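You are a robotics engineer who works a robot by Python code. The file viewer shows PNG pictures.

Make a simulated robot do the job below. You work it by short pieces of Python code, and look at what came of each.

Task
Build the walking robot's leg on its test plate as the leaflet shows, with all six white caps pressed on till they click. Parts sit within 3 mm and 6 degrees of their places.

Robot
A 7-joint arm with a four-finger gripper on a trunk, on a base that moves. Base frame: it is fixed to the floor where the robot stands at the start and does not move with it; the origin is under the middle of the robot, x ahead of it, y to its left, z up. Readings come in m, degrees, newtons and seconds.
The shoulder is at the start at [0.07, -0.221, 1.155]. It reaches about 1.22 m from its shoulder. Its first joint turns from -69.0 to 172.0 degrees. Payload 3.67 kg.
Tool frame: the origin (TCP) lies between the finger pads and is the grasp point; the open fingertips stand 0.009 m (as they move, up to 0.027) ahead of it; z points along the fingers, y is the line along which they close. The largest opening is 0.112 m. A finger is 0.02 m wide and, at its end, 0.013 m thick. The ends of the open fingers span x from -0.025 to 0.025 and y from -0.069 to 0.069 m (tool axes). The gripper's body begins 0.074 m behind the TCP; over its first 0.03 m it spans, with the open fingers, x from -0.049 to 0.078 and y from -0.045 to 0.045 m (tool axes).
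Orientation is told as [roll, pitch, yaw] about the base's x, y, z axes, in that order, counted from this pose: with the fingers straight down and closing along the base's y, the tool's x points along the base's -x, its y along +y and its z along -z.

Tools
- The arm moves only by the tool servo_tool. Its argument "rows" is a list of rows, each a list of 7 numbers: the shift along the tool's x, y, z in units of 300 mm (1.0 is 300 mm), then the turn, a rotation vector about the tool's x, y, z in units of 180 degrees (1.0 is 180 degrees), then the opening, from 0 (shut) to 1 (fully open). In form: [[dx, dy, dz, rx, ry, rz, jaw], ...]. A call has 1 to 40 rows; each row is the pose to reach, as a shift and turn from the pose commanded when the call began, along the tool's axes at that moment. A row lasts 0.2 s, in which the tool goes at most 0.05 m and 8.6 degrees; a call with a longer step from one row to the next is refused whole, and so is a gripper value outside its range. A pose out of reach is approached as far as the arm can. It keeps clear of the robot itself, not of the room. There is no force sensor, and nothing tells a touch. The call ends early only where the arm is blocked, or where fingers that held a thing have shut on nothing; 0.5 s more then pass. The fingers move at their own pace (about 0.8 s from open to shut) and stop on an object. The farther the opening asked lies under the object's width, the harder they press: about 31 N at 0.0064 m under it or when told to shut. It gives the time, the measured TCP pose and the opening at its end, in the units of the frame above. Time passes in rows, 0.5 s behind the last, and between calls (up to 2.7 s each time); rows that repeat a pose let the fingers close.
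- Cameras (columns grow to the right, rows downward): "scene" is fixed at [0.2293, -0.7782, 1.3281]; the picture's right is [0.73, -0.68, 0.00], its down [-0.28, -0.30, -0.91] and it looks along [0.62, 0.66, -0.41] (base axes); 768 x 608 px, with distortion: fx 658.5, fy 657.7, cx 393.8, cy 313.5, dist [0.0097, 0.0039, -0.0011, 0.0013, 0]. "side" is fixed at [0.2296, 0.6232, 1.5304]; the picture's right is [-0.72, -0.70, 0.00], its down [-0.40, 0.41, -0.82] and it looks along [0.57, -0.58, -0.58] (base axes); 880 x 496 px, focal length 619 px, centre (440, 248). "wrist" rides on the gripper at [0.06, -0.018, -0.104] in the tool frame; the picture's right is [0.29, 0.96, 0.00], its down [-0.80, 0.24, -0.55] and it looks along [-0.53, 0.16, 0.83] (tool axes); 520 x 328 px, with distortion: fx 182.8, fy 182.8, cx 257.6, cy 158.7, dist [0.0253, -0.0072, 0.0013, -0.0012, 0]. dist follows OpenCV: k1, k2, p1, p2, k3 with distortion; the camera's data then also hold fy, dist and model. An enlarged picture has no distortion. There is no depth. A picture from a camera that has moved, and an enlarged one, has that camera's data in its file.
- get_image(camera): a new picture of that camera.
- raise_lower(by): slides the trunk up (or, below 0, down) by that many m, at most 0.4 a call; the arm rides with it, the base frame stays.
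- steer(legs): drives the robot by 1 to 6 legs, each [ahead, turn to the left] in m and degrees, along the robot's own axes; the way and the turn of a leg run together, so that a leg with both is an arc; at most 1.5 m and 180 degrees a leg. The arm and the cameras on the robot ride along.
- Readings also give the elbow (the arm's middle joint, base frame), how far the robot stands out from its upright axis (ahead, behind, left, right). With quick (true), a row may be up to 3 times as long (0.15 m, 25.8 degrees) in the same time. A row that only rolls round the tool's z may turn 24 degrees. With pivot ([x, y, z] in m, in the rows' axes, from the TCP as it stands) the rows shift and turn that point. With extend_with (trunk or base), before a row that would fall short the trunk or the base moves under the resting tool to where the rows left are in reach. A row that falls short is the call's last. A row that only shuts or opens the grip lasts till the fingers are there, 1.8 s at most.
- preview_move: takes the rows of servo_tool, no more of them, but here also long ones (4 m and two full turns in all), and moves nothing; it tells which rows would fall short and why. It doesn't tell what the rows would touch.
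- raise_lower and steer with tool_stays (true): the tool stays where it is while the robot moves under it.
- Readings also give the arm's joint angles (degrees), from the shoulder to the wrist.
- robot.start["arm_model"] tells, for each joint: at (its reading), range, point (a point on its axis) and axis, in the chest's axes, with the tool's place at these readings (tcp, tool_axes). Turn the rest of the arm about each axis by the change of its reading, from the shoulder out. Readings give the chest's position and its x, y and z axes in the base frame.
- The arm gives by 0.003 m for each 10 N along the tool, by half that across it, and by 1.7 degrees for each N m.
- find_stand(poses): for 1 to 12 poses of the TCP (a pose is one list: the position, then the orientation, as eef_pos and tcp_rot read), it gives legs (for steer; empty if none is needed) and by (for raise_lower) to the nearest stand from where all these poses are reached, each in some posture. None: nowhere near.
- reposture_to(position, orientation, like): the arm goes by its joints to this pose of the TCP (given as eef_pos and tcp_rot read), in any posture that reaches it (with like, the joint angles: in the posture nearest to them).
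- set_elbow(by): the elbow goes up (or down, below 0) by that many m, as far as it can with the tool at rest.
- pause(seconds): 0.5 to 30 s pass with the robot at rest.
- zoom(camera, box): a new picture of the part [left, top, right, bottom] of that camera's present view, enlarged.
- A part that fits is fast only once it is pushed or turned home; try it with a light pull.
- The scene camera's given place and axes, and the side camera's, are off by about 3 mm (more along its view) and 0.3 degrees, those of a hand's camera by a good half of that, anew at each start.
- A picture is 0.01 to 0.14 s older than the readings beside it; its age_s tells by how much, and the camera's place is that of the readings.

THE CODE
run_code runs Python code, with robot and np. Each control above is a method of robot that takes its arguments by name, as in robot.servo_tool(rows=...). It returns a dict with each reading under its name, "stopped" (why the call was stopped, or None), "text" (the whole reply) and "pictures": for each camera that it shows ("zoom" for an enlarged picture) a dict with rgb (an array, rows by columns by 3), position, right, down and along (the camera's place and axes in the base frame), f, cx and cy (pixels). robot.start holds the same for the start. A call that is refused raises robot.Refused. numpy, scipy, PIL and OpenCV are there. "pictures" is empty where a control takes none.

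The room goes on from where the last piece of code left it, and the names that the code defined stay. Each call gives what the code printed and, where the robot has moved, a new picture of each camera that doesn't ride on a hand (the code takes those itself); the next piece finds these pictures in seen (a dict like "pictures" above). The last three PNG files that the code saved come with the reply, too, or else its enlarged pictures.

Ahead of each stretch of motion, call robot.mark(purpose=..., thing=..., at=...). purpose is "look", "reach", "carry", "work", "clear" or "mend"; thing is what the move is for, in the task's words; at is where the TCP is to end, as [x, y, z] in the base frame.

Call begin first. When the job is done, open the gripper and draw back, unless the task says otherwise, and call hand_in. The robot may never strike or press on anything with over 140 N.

Request:
begin()

```text
The code runs in /workdir/runs/start0.
time_s: 0.0
eef_pos: [0.5666, -0.4364, 1.1738]
tcp_rot: [0.0, 0.1, -0.1]
width: 0.112
joint angles: [169.1, 2.9, -24.2, 116.0, 2.3, -52.9, -25.7]
elbow: [0.2027, -0.2635, 1.6583]
trunk travel left (down, up): [-0.603, 0.237]
robot x, y, heading: [-0.0027, 0.004, 0.1]
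stands out: [0.634, 0.28, 0.3, 0.515]
chest position: [0.001, 0.0002, 1.1545]
chest axes: [[1.0, 0.0, -0.0001], [0.0, 1.0, 0.0004], [0.0001, -0.0004, 1.0]]
at 0 s; pictures: scene, side
```

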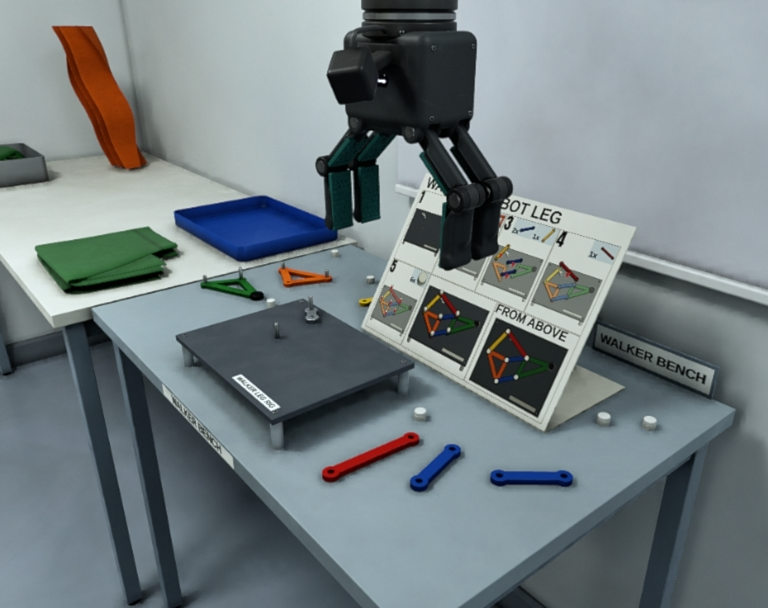

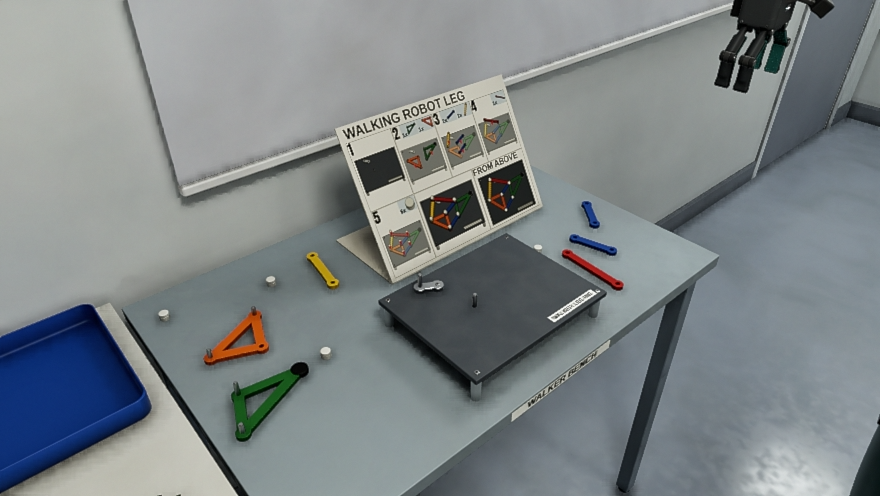

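```python
from PIL import Image
import cv2, json
print({k:v for k,v in robot.start.items() if k not in('pictures','text')})
def sv(p,name):
    Image.fromarray(p['rgb'] if isinstance(p,dict) else p).save(name)
def Z(cam,box,name=None):
    r=robot.zoom(camera=cam,box=list(box))
    p=r['pictures']['zoom']
    if name: sv(p,name)
    return p
p=Z('side',[330,70,550,290],'a.png'); print(p['rgb'].shape,{k:v for k,v in p.items() if k!='rgb'})
p=Z('scene',[355,165,645,440],'b.png')
```

```text
{'stopped': None, 'time_s': 0.0, 'eef_pos': [0.5666, -0.4364, 1.1738], 'tcp_rot': [0.0, 0.1, -0.1], 'width': 0.112, 'joint angles': [169.1, 2.9, -24.2, 116.0, 2.3, -52.9, -25.7], 'elbow': [0.2027, -0.2635, 1.6583], 'trunk travel left (down, up)': [-0.603, 0.237], 'robot x, y, heading': [-0.0027, 0.004, 0.1], 'stands out': [0.634, 0.28, 0.3, 0.515], 'chest position': [0.001, 0.0002, 1.1545], 'chest axes': [[1.0, 0.0, -0.0001], [0.0, 1.0, 0.0004], [0.0001, -0.0004, 1.0]], 'arm_model': {'at': [169.09, 2.88, -24.16, 116.02, 2.33, -52.86, -25.67], 'range': [[-66.0, 170.0], [-23.0, 147.0], [-147.0, 147.0], [2.0, 144.0], [-164.0, 164.0], [-115.0, 115.0], [-172.0, 172.0]], 'point': [[0.0699, -0.1357, 0.0001], [0.0699, -0.2211, 0.0002], [0.0993, -0.2288, 0.1532], [0.2007, -0.262, 0.5031], [0.3316, -0.3232, 0.4395], [0.5662, -0.436, 0.2426], [0.5662, -0.436, 0.1876]], 'axis': [[0.0, -1.0, 0.0004], [0.9819, -0.0001, -0.1892], [0.189, -0.0499, 0.9807], [0.4106, 0.9112, -0.0327], [0.7187, -0.3455, -0.6035], [-0.4331, -0.9013, 0.0003], [0.0002, -0.0004, -1.0]], 'slides': [False, False, False, False, False, False, False], 'tcp': [0.5663, -0.4361, 0.0211], 'tool_axes': [[-1.0, -0.0001, -0.0002], [-0.0001, 1.0, -0.0004], [0.0002, -0.0004, -1.0]]}}
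(496, 880, 3) {'position': array([0.2296, 0.6232, 1.5304]), 'right': array([-0.7161, -0.698 ,  0.    ]), 'down': array([-0.404 ,  0.4145, -0.8155]), 'along': array([ 0.5692, -0.584 , -0.5788]), 'f': 1395.6, 'cx': 440.0, 'cy': 401.3, 'age_s': 0.127}
at 0 s; pictures: a.png, b.png
```

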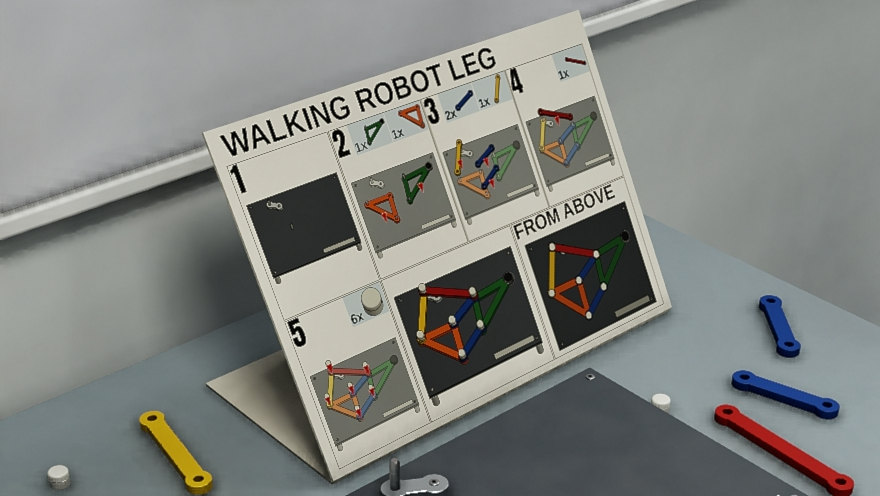

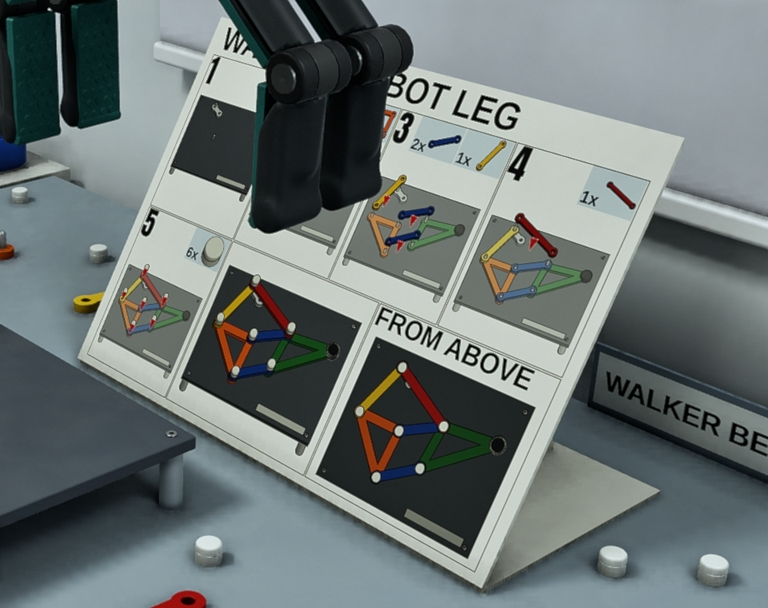

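```python
p=Z('side',[345,110,485,200],'a.png')
p=Z('scene',[465,205,625,325],'b.png')
p=Z('scene',[460,305,590,425],'c.png')
```

```text
at 0 s; pictures: a.png, b.png, c.png
```

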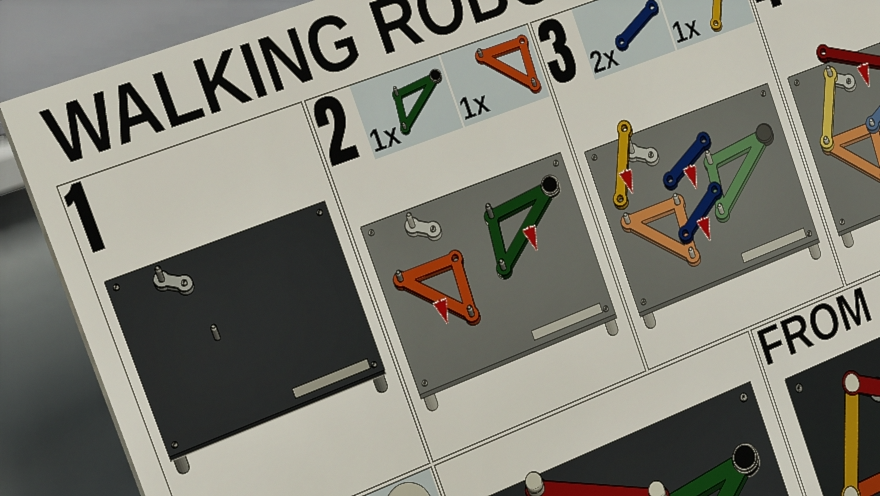

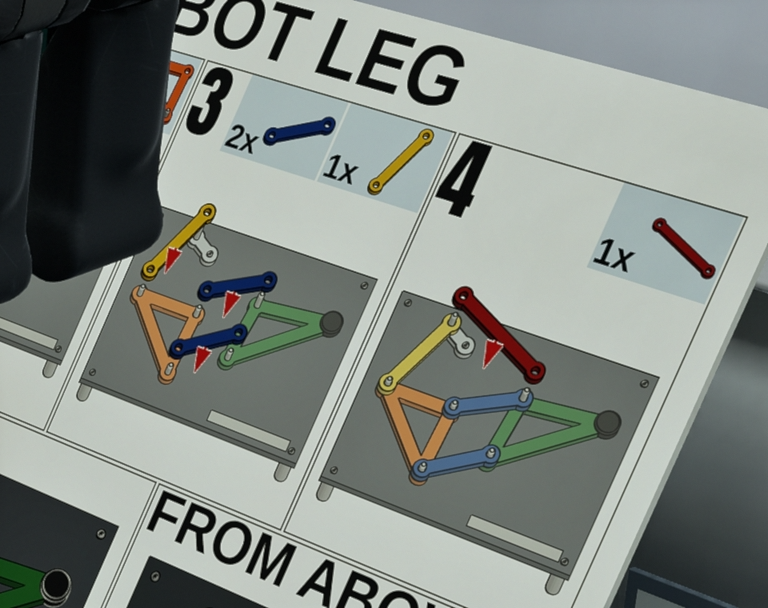

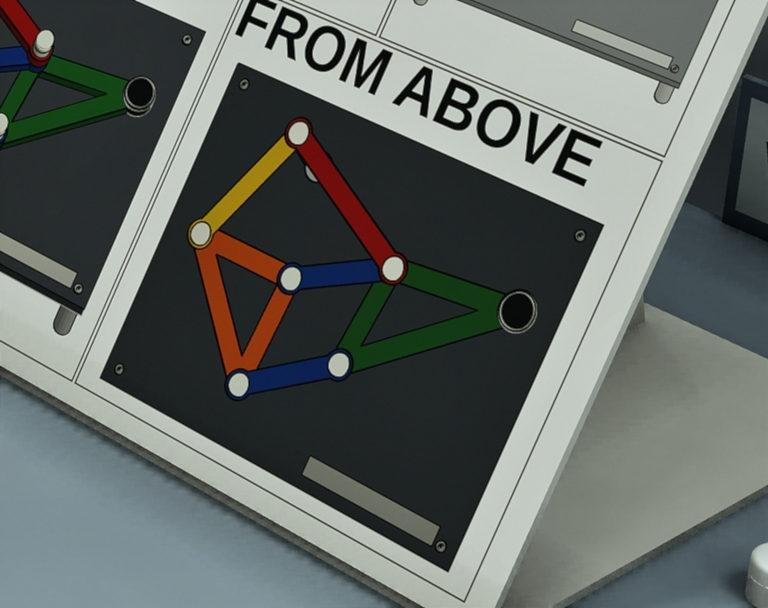

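```python
p=Z('side',[190,295,350,450],'a.png')
p=Z('side',[375,255,520,335],'b.png')
p=Z('scene',[190,245,390,345],'c.png')
```

```text
at 0 s; pictures: a.png, b.png, c.png
```

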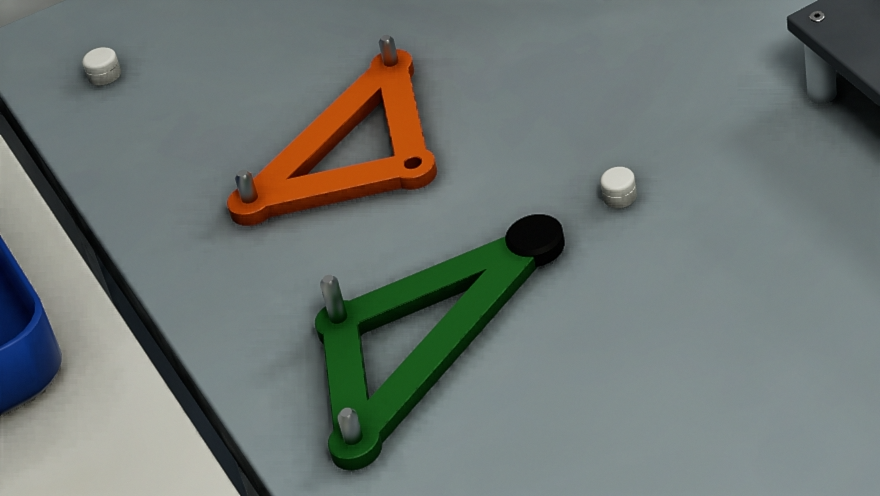

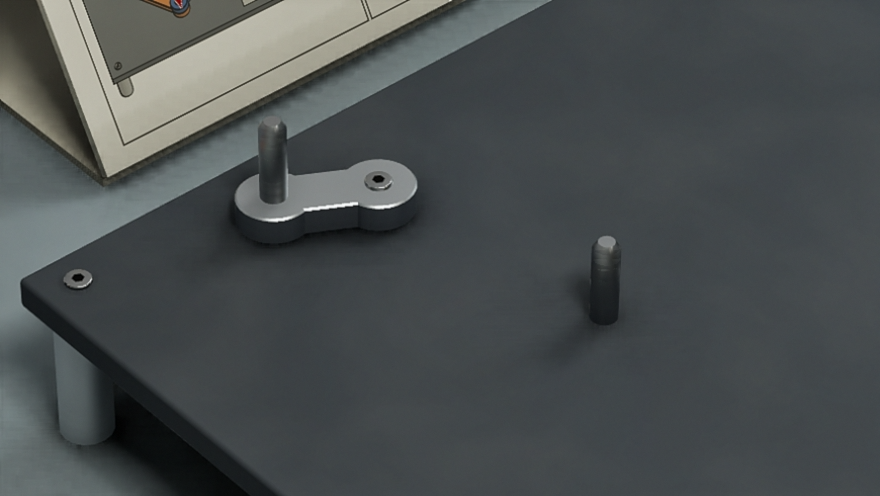

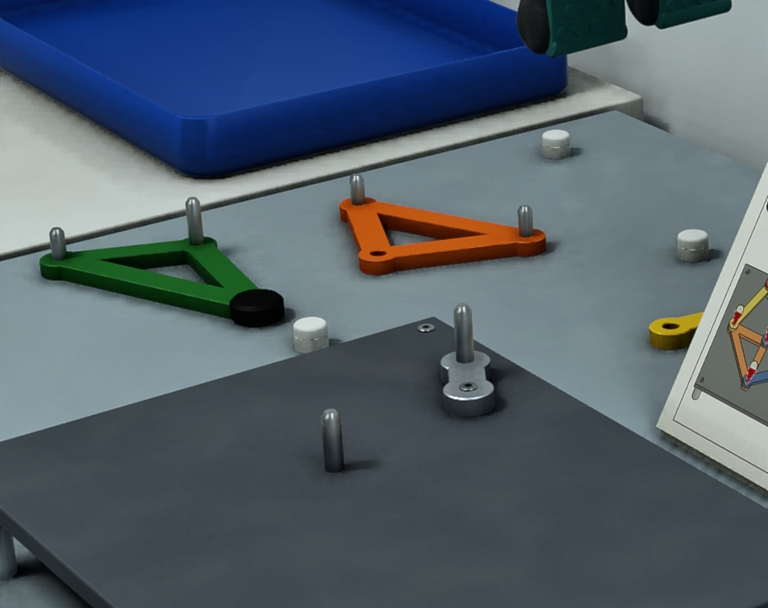

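```python
r=robot.get_image(camera='wrist'); w=r['pictures']['wrist']; print({k:v for k,v in w.items() if k!='rgb'}); print(r['text'])
sv(cv2.resize(w['rgb'],None,fx=2,fy=2,interpolation=cv2.INTER_CUBIC),'a.png')
p=Z('scene',[310,390,590,510],'b.png')
p=Z('side',[690,0,840,100],'c.png')
print({k:v for k,v in robot.start['pictures']['scene'].items() if k!='rgb'})
```

```text
{'position': array([ 0.5054, -0.4555,  1.2787]), 'right': array([-0.2888,  0.9574,  0.002 ]), 'down': array([0.7976, 0.2395, 0.5536]), 'along': array([ 0.5296,  0.1615, -0.8328]), 'f': 182.8, 'cx': 257.6, 'cy': 158.7, 'fy': 182.8, 'dist': array([ 0.0253, -0.0072,  0.0013, -0.0012,  0.    ]), 'model': 'radial', 'age_s': 0.124}
taken
{'position': array([ 0.2293, -0.7782,  1.3281]), 'right': array([ 0.729 , -0.6845,  0.    ]), 'down': array([-0.2829, -0.3012, -0.9106]), 'along': array([ 0.6234,  0.6638, -0.4132]), 'f': 658.5, 'cx': 393.8, 'cy': 313.5, 'fy': 657.7, 'dist': array([ 0.0097,  0.0039, -0.0011,  0.0013,  0.    ]), 'model': 'radial', 'age_s': 0.136}
at 0 s; pictures: a.png, b.png, c.png
```

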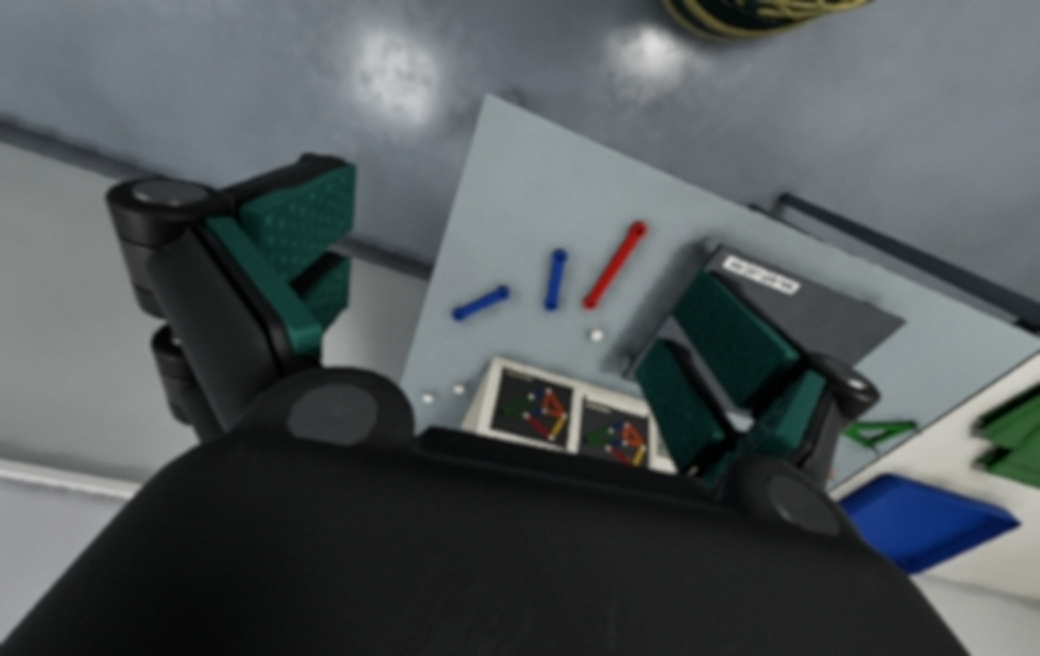

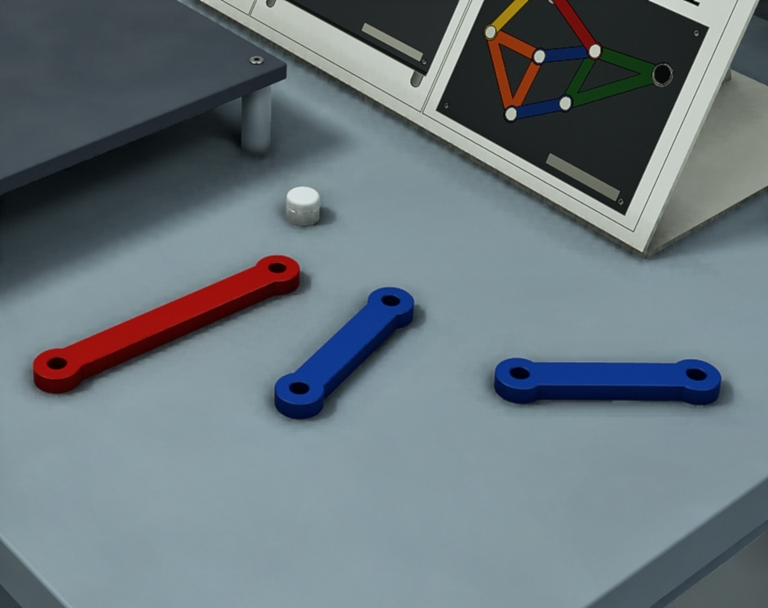

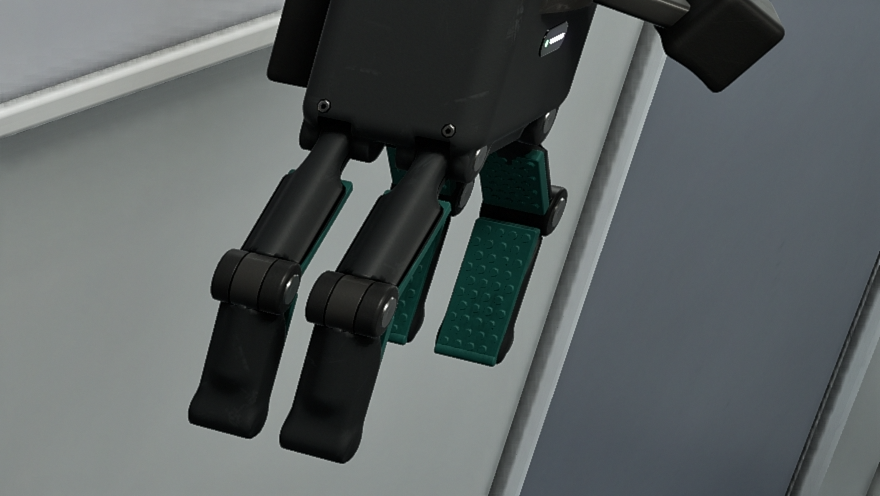

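```python
import time
from scipy.spatial.transform import Rotation as Rot
from scipy.optimize import least_squares
from scipy import ndimage as ndi
def camR(p):
    R=np.array([p['right'],p['down'],p['along']],float).T
    U,_,Vt=np.linalg.svd(R); return U@Vt
SZ={'side':(880,496),'scene':(768,608),'wrist':(520,328)}
K0={'side':(619.,440.,248.),'scene':(658.5,393.8,313.5),'wrist':(182.8,257.6,158.7)}
def mosaic(cam,box,k=6):
    W,H=SZ[cam]; f0,cx0,cy0=K0[cam]
    tw,th=W/k,H/k
    l,t,r,b=box
    nx=max(1,int(np.ceil((r-l-tw)/(tw*0.9)))+1); ny=max(1,int(np.ceil((b-t-th)/(th*0.9)))+1)
    F=f0*k; CX=(cx0-l)*k; CY=(cy0-t)*k
    ow,oh=int((r-l)*k),int((b-t)*k)
    acc=np.zeros((oh,ow,3),np.float32); wt=np.zeros((oh,ow),np.float32)
    for x in (np.linspace(l,r-tw,nx) if nx>1 else [(l+r-tw)/2]):
        for y in (np.linspace(t,b-th,ny) if ny>1 else [(t+b-th)/2]):
            x=min(max(x,0),W-tw); y=min(max(y,0),H-th)
            p=Z(cam,[float(x),float(y),float(x+tw),float(y+th)])
            s=F/p['f']
            M=np.array([[s,0,CX-s*p['cx']],[0,s,CY-s*p['cy']]])
            m=np.zeros((H,W),np.float32); m[2:-2,2:-2]=1
            mm=cv2.warpAffine(m,M,(ow,oh),flags=cv2.INTER_LINEAR)
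            acc+=cv2.warpAffine(p['rgb'].astype(np.float32),M,(ow,oh),flags=cv2.INTER_CUBIC,borderMode=cv2.BORDER_REPLICATE)*mm[...,None]; wt+=mm
    out=dict(p); out.update(rgb=np.clip(acc/np.maximum(wt,1e-3)[...,None],0,255).astype(np.uint8),f=F,cx=CX,cy=CY,cam=cam,box=box,k=k)
    return out
t0=time.time()
print({k:v for k,v in robot.start['pictures']['side'].items() if k!='rgb'})
p=Z('side',[0,0,880/6,496/6]); print(p['f'],p['cx'],p['cy'])
p=Z('side',[0,0,440,248]); print(p['f'],p['cx'],p['cy'])
S0=mosaic('side',[145,185,645,455]); C0=mosaic('scene',[165,235,675,505])
print(time.time()-t0,S0['rgb'].shape,C0['rgb'].shape)
sv(S0,'S0.png'); sv(C0,'C0.png')
```

```text
{'position': array([0.2296, 0.6232, 1.5304]), 'right': array([-0.7161, -0.698 ,  0.    ]), 'down': array([-0.404 ,  0.4145, -0.8155]), 'along': array([ 0.5692, -0.584 , -0.5788]), 'f': 619.0, 'cx': 440.0, 'cy': 248.0, 'age_s': 0.127}
3712.7 2638.9 1487.4
1238.1 880.0 496.0
29.172205924987793 (1620, 3000, 3) (1620, 3060, 3)
at 0 s; pictures: none, as the robot has not moved
```

View /workdir/runs/start0/S0.png

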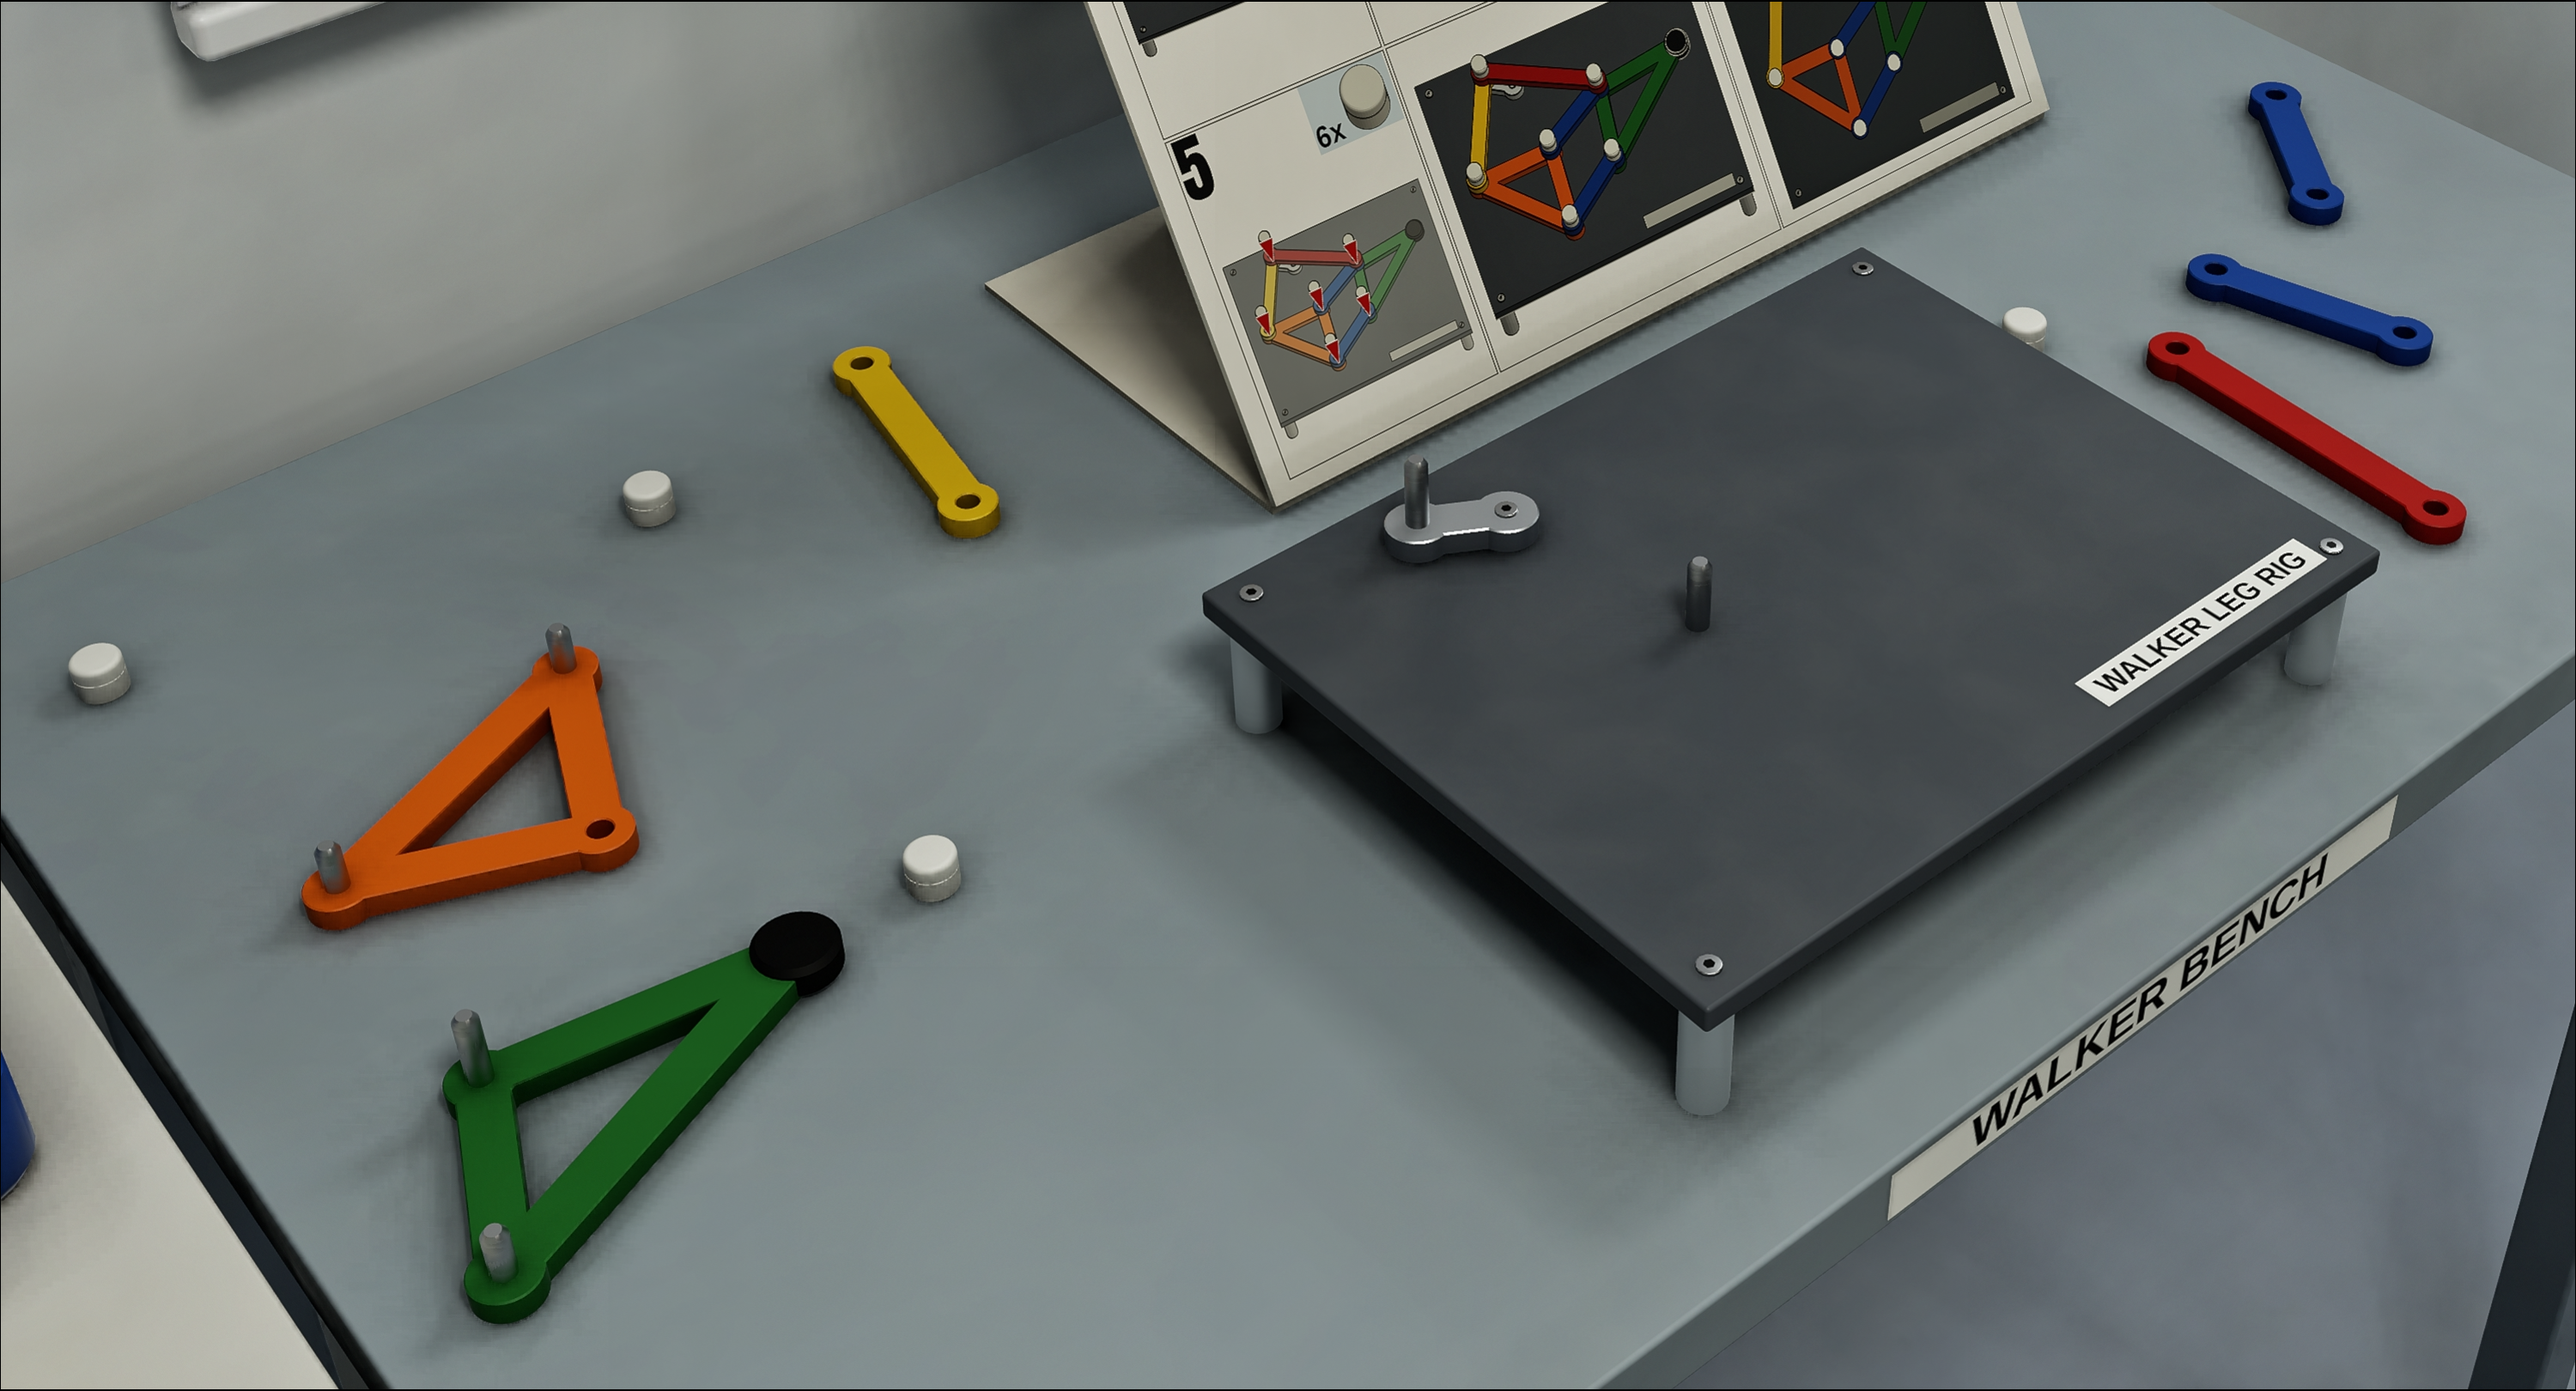

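View /workdir/runs/start0/C0.png

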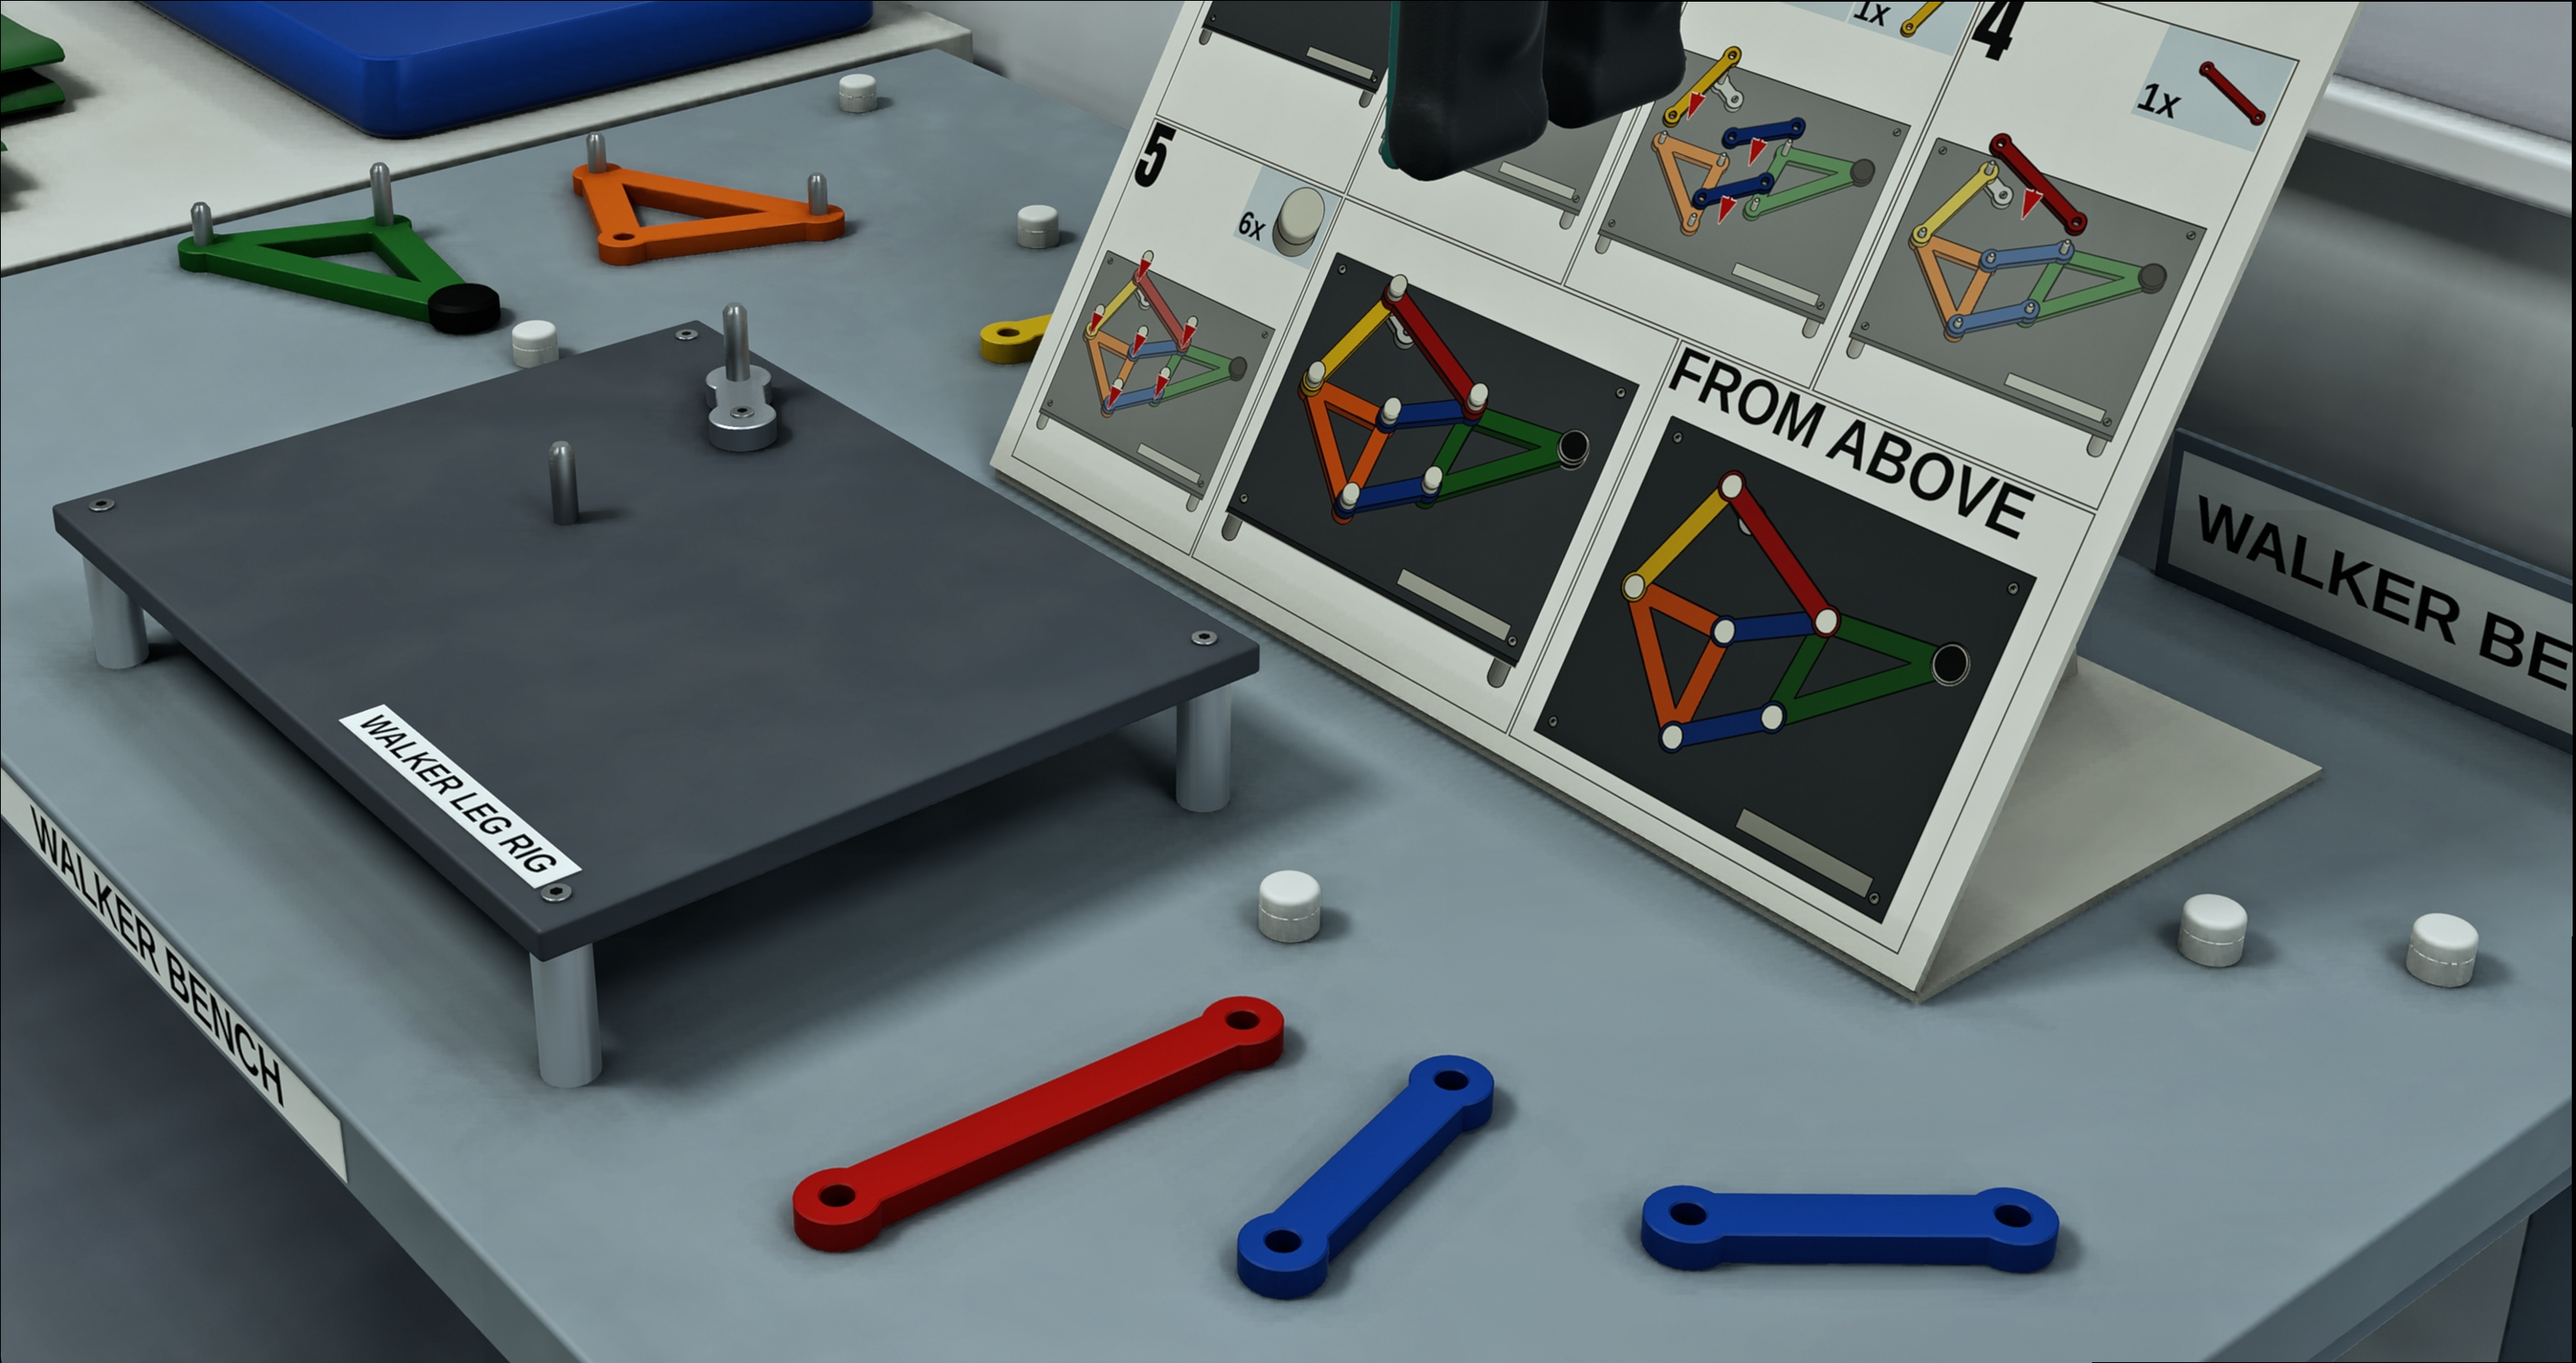

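```python
ks=3000/2576; kc=3060/2576
oS={'sFL':(1251,592),'sFR':(1862,267.5),'sNR':(2331,545),'sNL':(1709,963),'P':(1700,561),'K':(1415.5,460),'kS':(1506,508),
'oH':(600,828),'o1':(558,627.5),'o2':(327,845),'g1':(464.5,1015),'g2':(493,1229),'gF':(796,943),
'y1':(967.5,501),'y2':(861,363),'r1':(2177,348),'r2':(2436,508),'b1':(2215,269),'b2':(2405,332),'c1':(2276,94.5),'c2':(2317,194),
'cA':(97,659),'cB':(647,485),'cC':(930,853),'cD':(2025,320)}
oC={'sFL':(686,333.5),'sFR':(1204,636.5),'sNR':(556,891),'sNL':(101,504),'P':(560,445),'K':(734,306),'kS':(742,411),
'oH':(623,237),'o1':(817,175),'o2':(595,134),'g1':(378,165),'g2':(199.5,204),'gF':(463,297),
'y1':(1008,332),'r1':(1242,1020),'r2':(837,1196),'b1':(1451,1080),'b2':(1282,1241),'c1':(2013,1216),'c2':(1687,1214),
'cA':(857,81),'cB':(1038,213),'cC':(534,330),'cD':(1289.5,886),'cE':(2215,910),'cF':(2445,930)}
oS={k:np.array(v)*ks for k,v in oS.items()}; oC={k:np.array(v)*kc for k,v in oC.items()}
def montage(img,pts,name,half=24,z=4,cols=7,extra=None):
    tiles=[]
    for k,(u,v) in pts.items():
        n=2*half*z
        M=np.array([[z,0,n/2-z*u],[0,z,n/2-z*v]],float)
        t=cv2.warpAffine(img,M,(n,n),flags=cv2.INTER_CUBIC)
        t=(255*(t/255.)**0.7).astype(np.uint8)
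        c=n//2
        for d in range(-20,21,5):
            cv2.circle(t,(c+d*z,c),1,(0,255,255) if d else (255,0,255),-1); cv2.circle(t,(c,c+d*z),1,(0,255,255) if d else (255,0,255),-1)
        cv2.putText(t,k,(3,14),0,0.5,(255,255,0),1)
        tiles.append(t)
    while len(tiles)%cols: tiles.append(np.zeros_like(tiles[0]))
    sv(np.vstack([np.hstack(tiles[i:i+cols]) for i in range(0,len(tiles),cols)]),name)
montage(S0['rgb'],oS,'a.png'); montage(C0['rgb'],oC,'b.png')
def ray0(p,uv):
    d=camR(p)@np.array([(uv[0]-p['cx'])/p['f'],(uv[1]-p['cy'])/p['f'],1]); return np.array(p['position']),d/np.linalg.norm(d)
def tri(rays):
    A=sum(np.eye(3)-np.outer(d,d) for o,d in rays); b=sum((np.eye(3)-np.outer(d,d))@o for o,d in rays)
    X=np.linalg.solve(A,b); return X,[np.linalg.norm(np.cross(X-o,d)) for o,d in rays]
np.set_printoptions(precision=4,suppress=True,linewidth=150)
for k in oS:
    if k in oC:
        X,e=tri([ray0(S0,oS[k]),ray0(C0,oC[k])]); print(k,X,round(e[0]*2000,2))
```

```text
sFL [0.8437 0.118  0.8644] 1.62
sFR [ 0.8223 -0.166   0.8633] 3.02
sNR [ 0.6092 -0.1489  0.8623] 3.24
sNL [0.6307 0.1356 0.8636] 0.86
P [0.7318 0.0272 0.8883] 1.9
K [0.8247 0.0616 0.8975] 2.02
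kS [0.808  0.0369 0.8727] 1.86
oH [0.9443 0.3048 0.8202] 0.01
o1 [1.0191 0.2701 0.8373] 0.96
o2 [0.9799 0.3748 0.8379] 0.23
g1 [0.8801 0.3849 0.8466] 0.29
g2 [0.815  0.4167 0.8378] 0.76
gF [0.8585 0.2911 0.8217] 0.77
y1 [0.9951 0.1212 0.8194] 1.39
r1 [ 0.7427 -0.2629  0.8168] 3.65
r2 [ 0.6203 -0.2468  0.8159] 3.85
b1 [ 0.763  -0.3183  0.8168] 3.89
b2 [ 0.6863 -0.3336  0.8166] 4.2
c1 [ 0.82   -0.4481  0.8174] 4.31
c2 [ 0.7643 -0.3935  0.8169] 4.12
cA [1.1276 0.3801 0.8258] 0.39
cB [1.0791 0.1989 0.8243] 1.27
cC [0.8584 0.2407 0.8235] 0.5
cD [ 0.792  -0.2316  0.8216] 3.86
at 0 s; pictures: a.png, b.png
```

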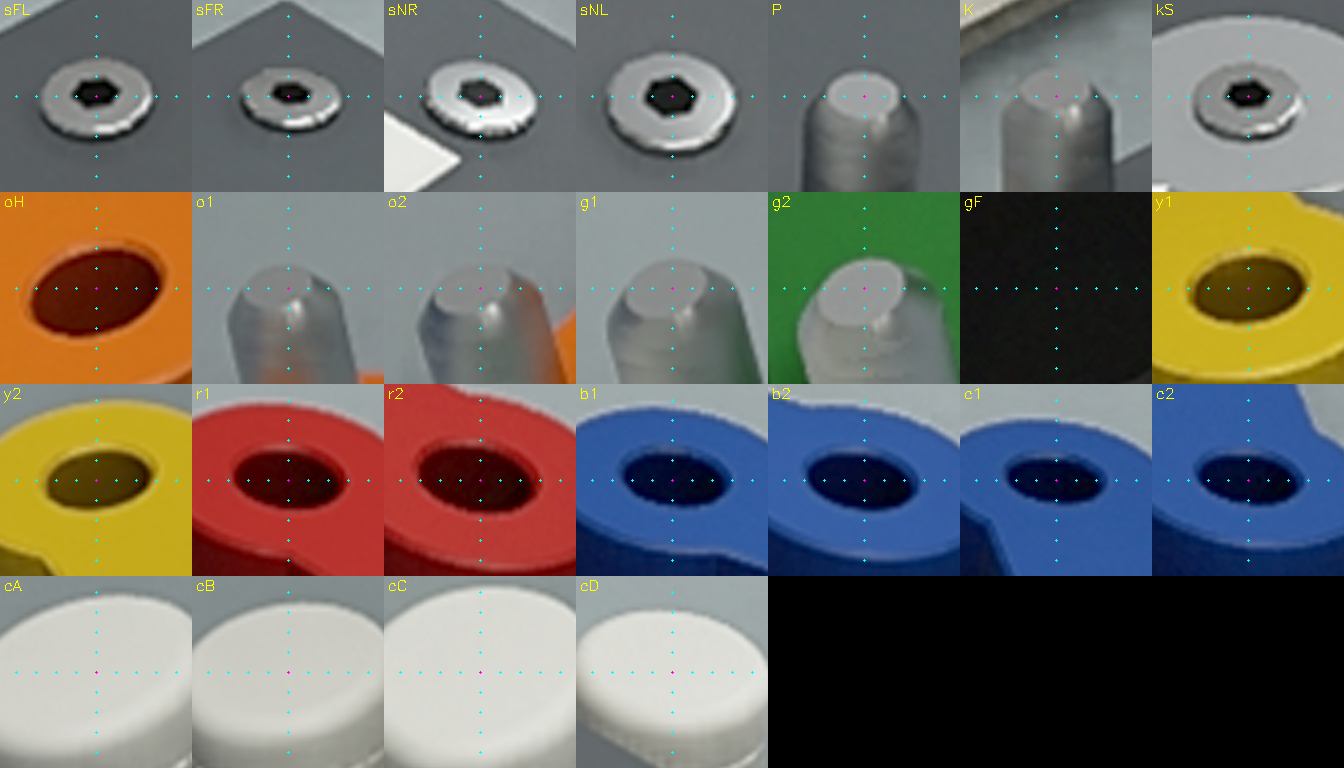

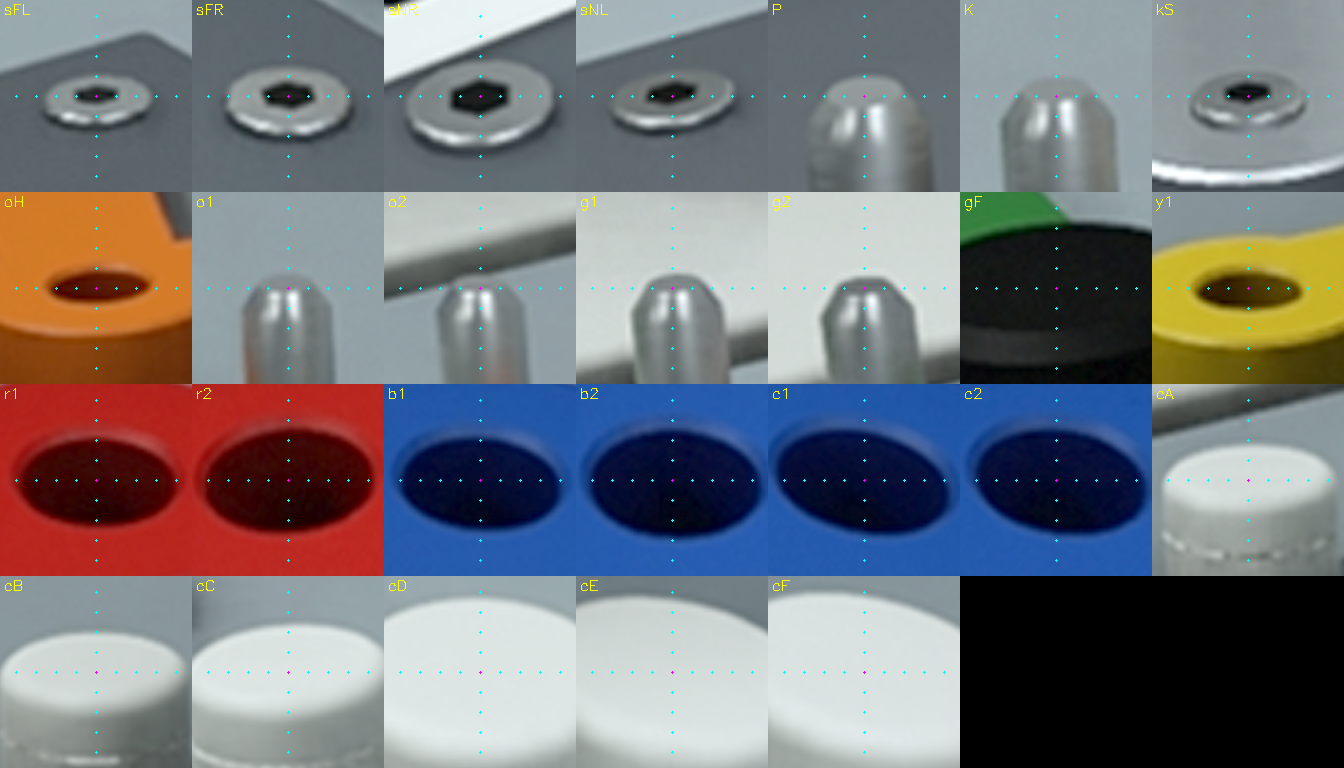

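```python
W0=mosaic('wrist',[100,60,470,250])
GS0=mosaic('side',[700,0,846,100]); GC0=mosaic('scene',[305,20,520,280])
sv(W0,'a.png'); sv(GS0,'b.png'); sv(GC0,'c.png')
print({k:v for k,v in W0.items() if k!='rgb'})
r=robot.get_image(camera='wrist'); print({k:v for k,v in r.items() if k!='pictures'})
```

```text
{'position': array([ 0.5054, -0.4555,  1.2787]), 'right': array([-0.2888,  0.9574,  0.002 ]), 'down': array([0.7976, 0.2395, 0.5536]), 'along': array([ 0.5296,  0.1615, -0.8328]), 'f': 1096.8000000000002, 'cx': 945.6000000000001, 'cy': 592.1999999999999, 'age_s': 0.124, 'cam': 'wrist', 'box': [100, 60, 470, 250], 'k': 6}
{'stopped': None, 'text': 'taken', 'taken': ''}
at 0 s; pictures: b.png, c.png
```

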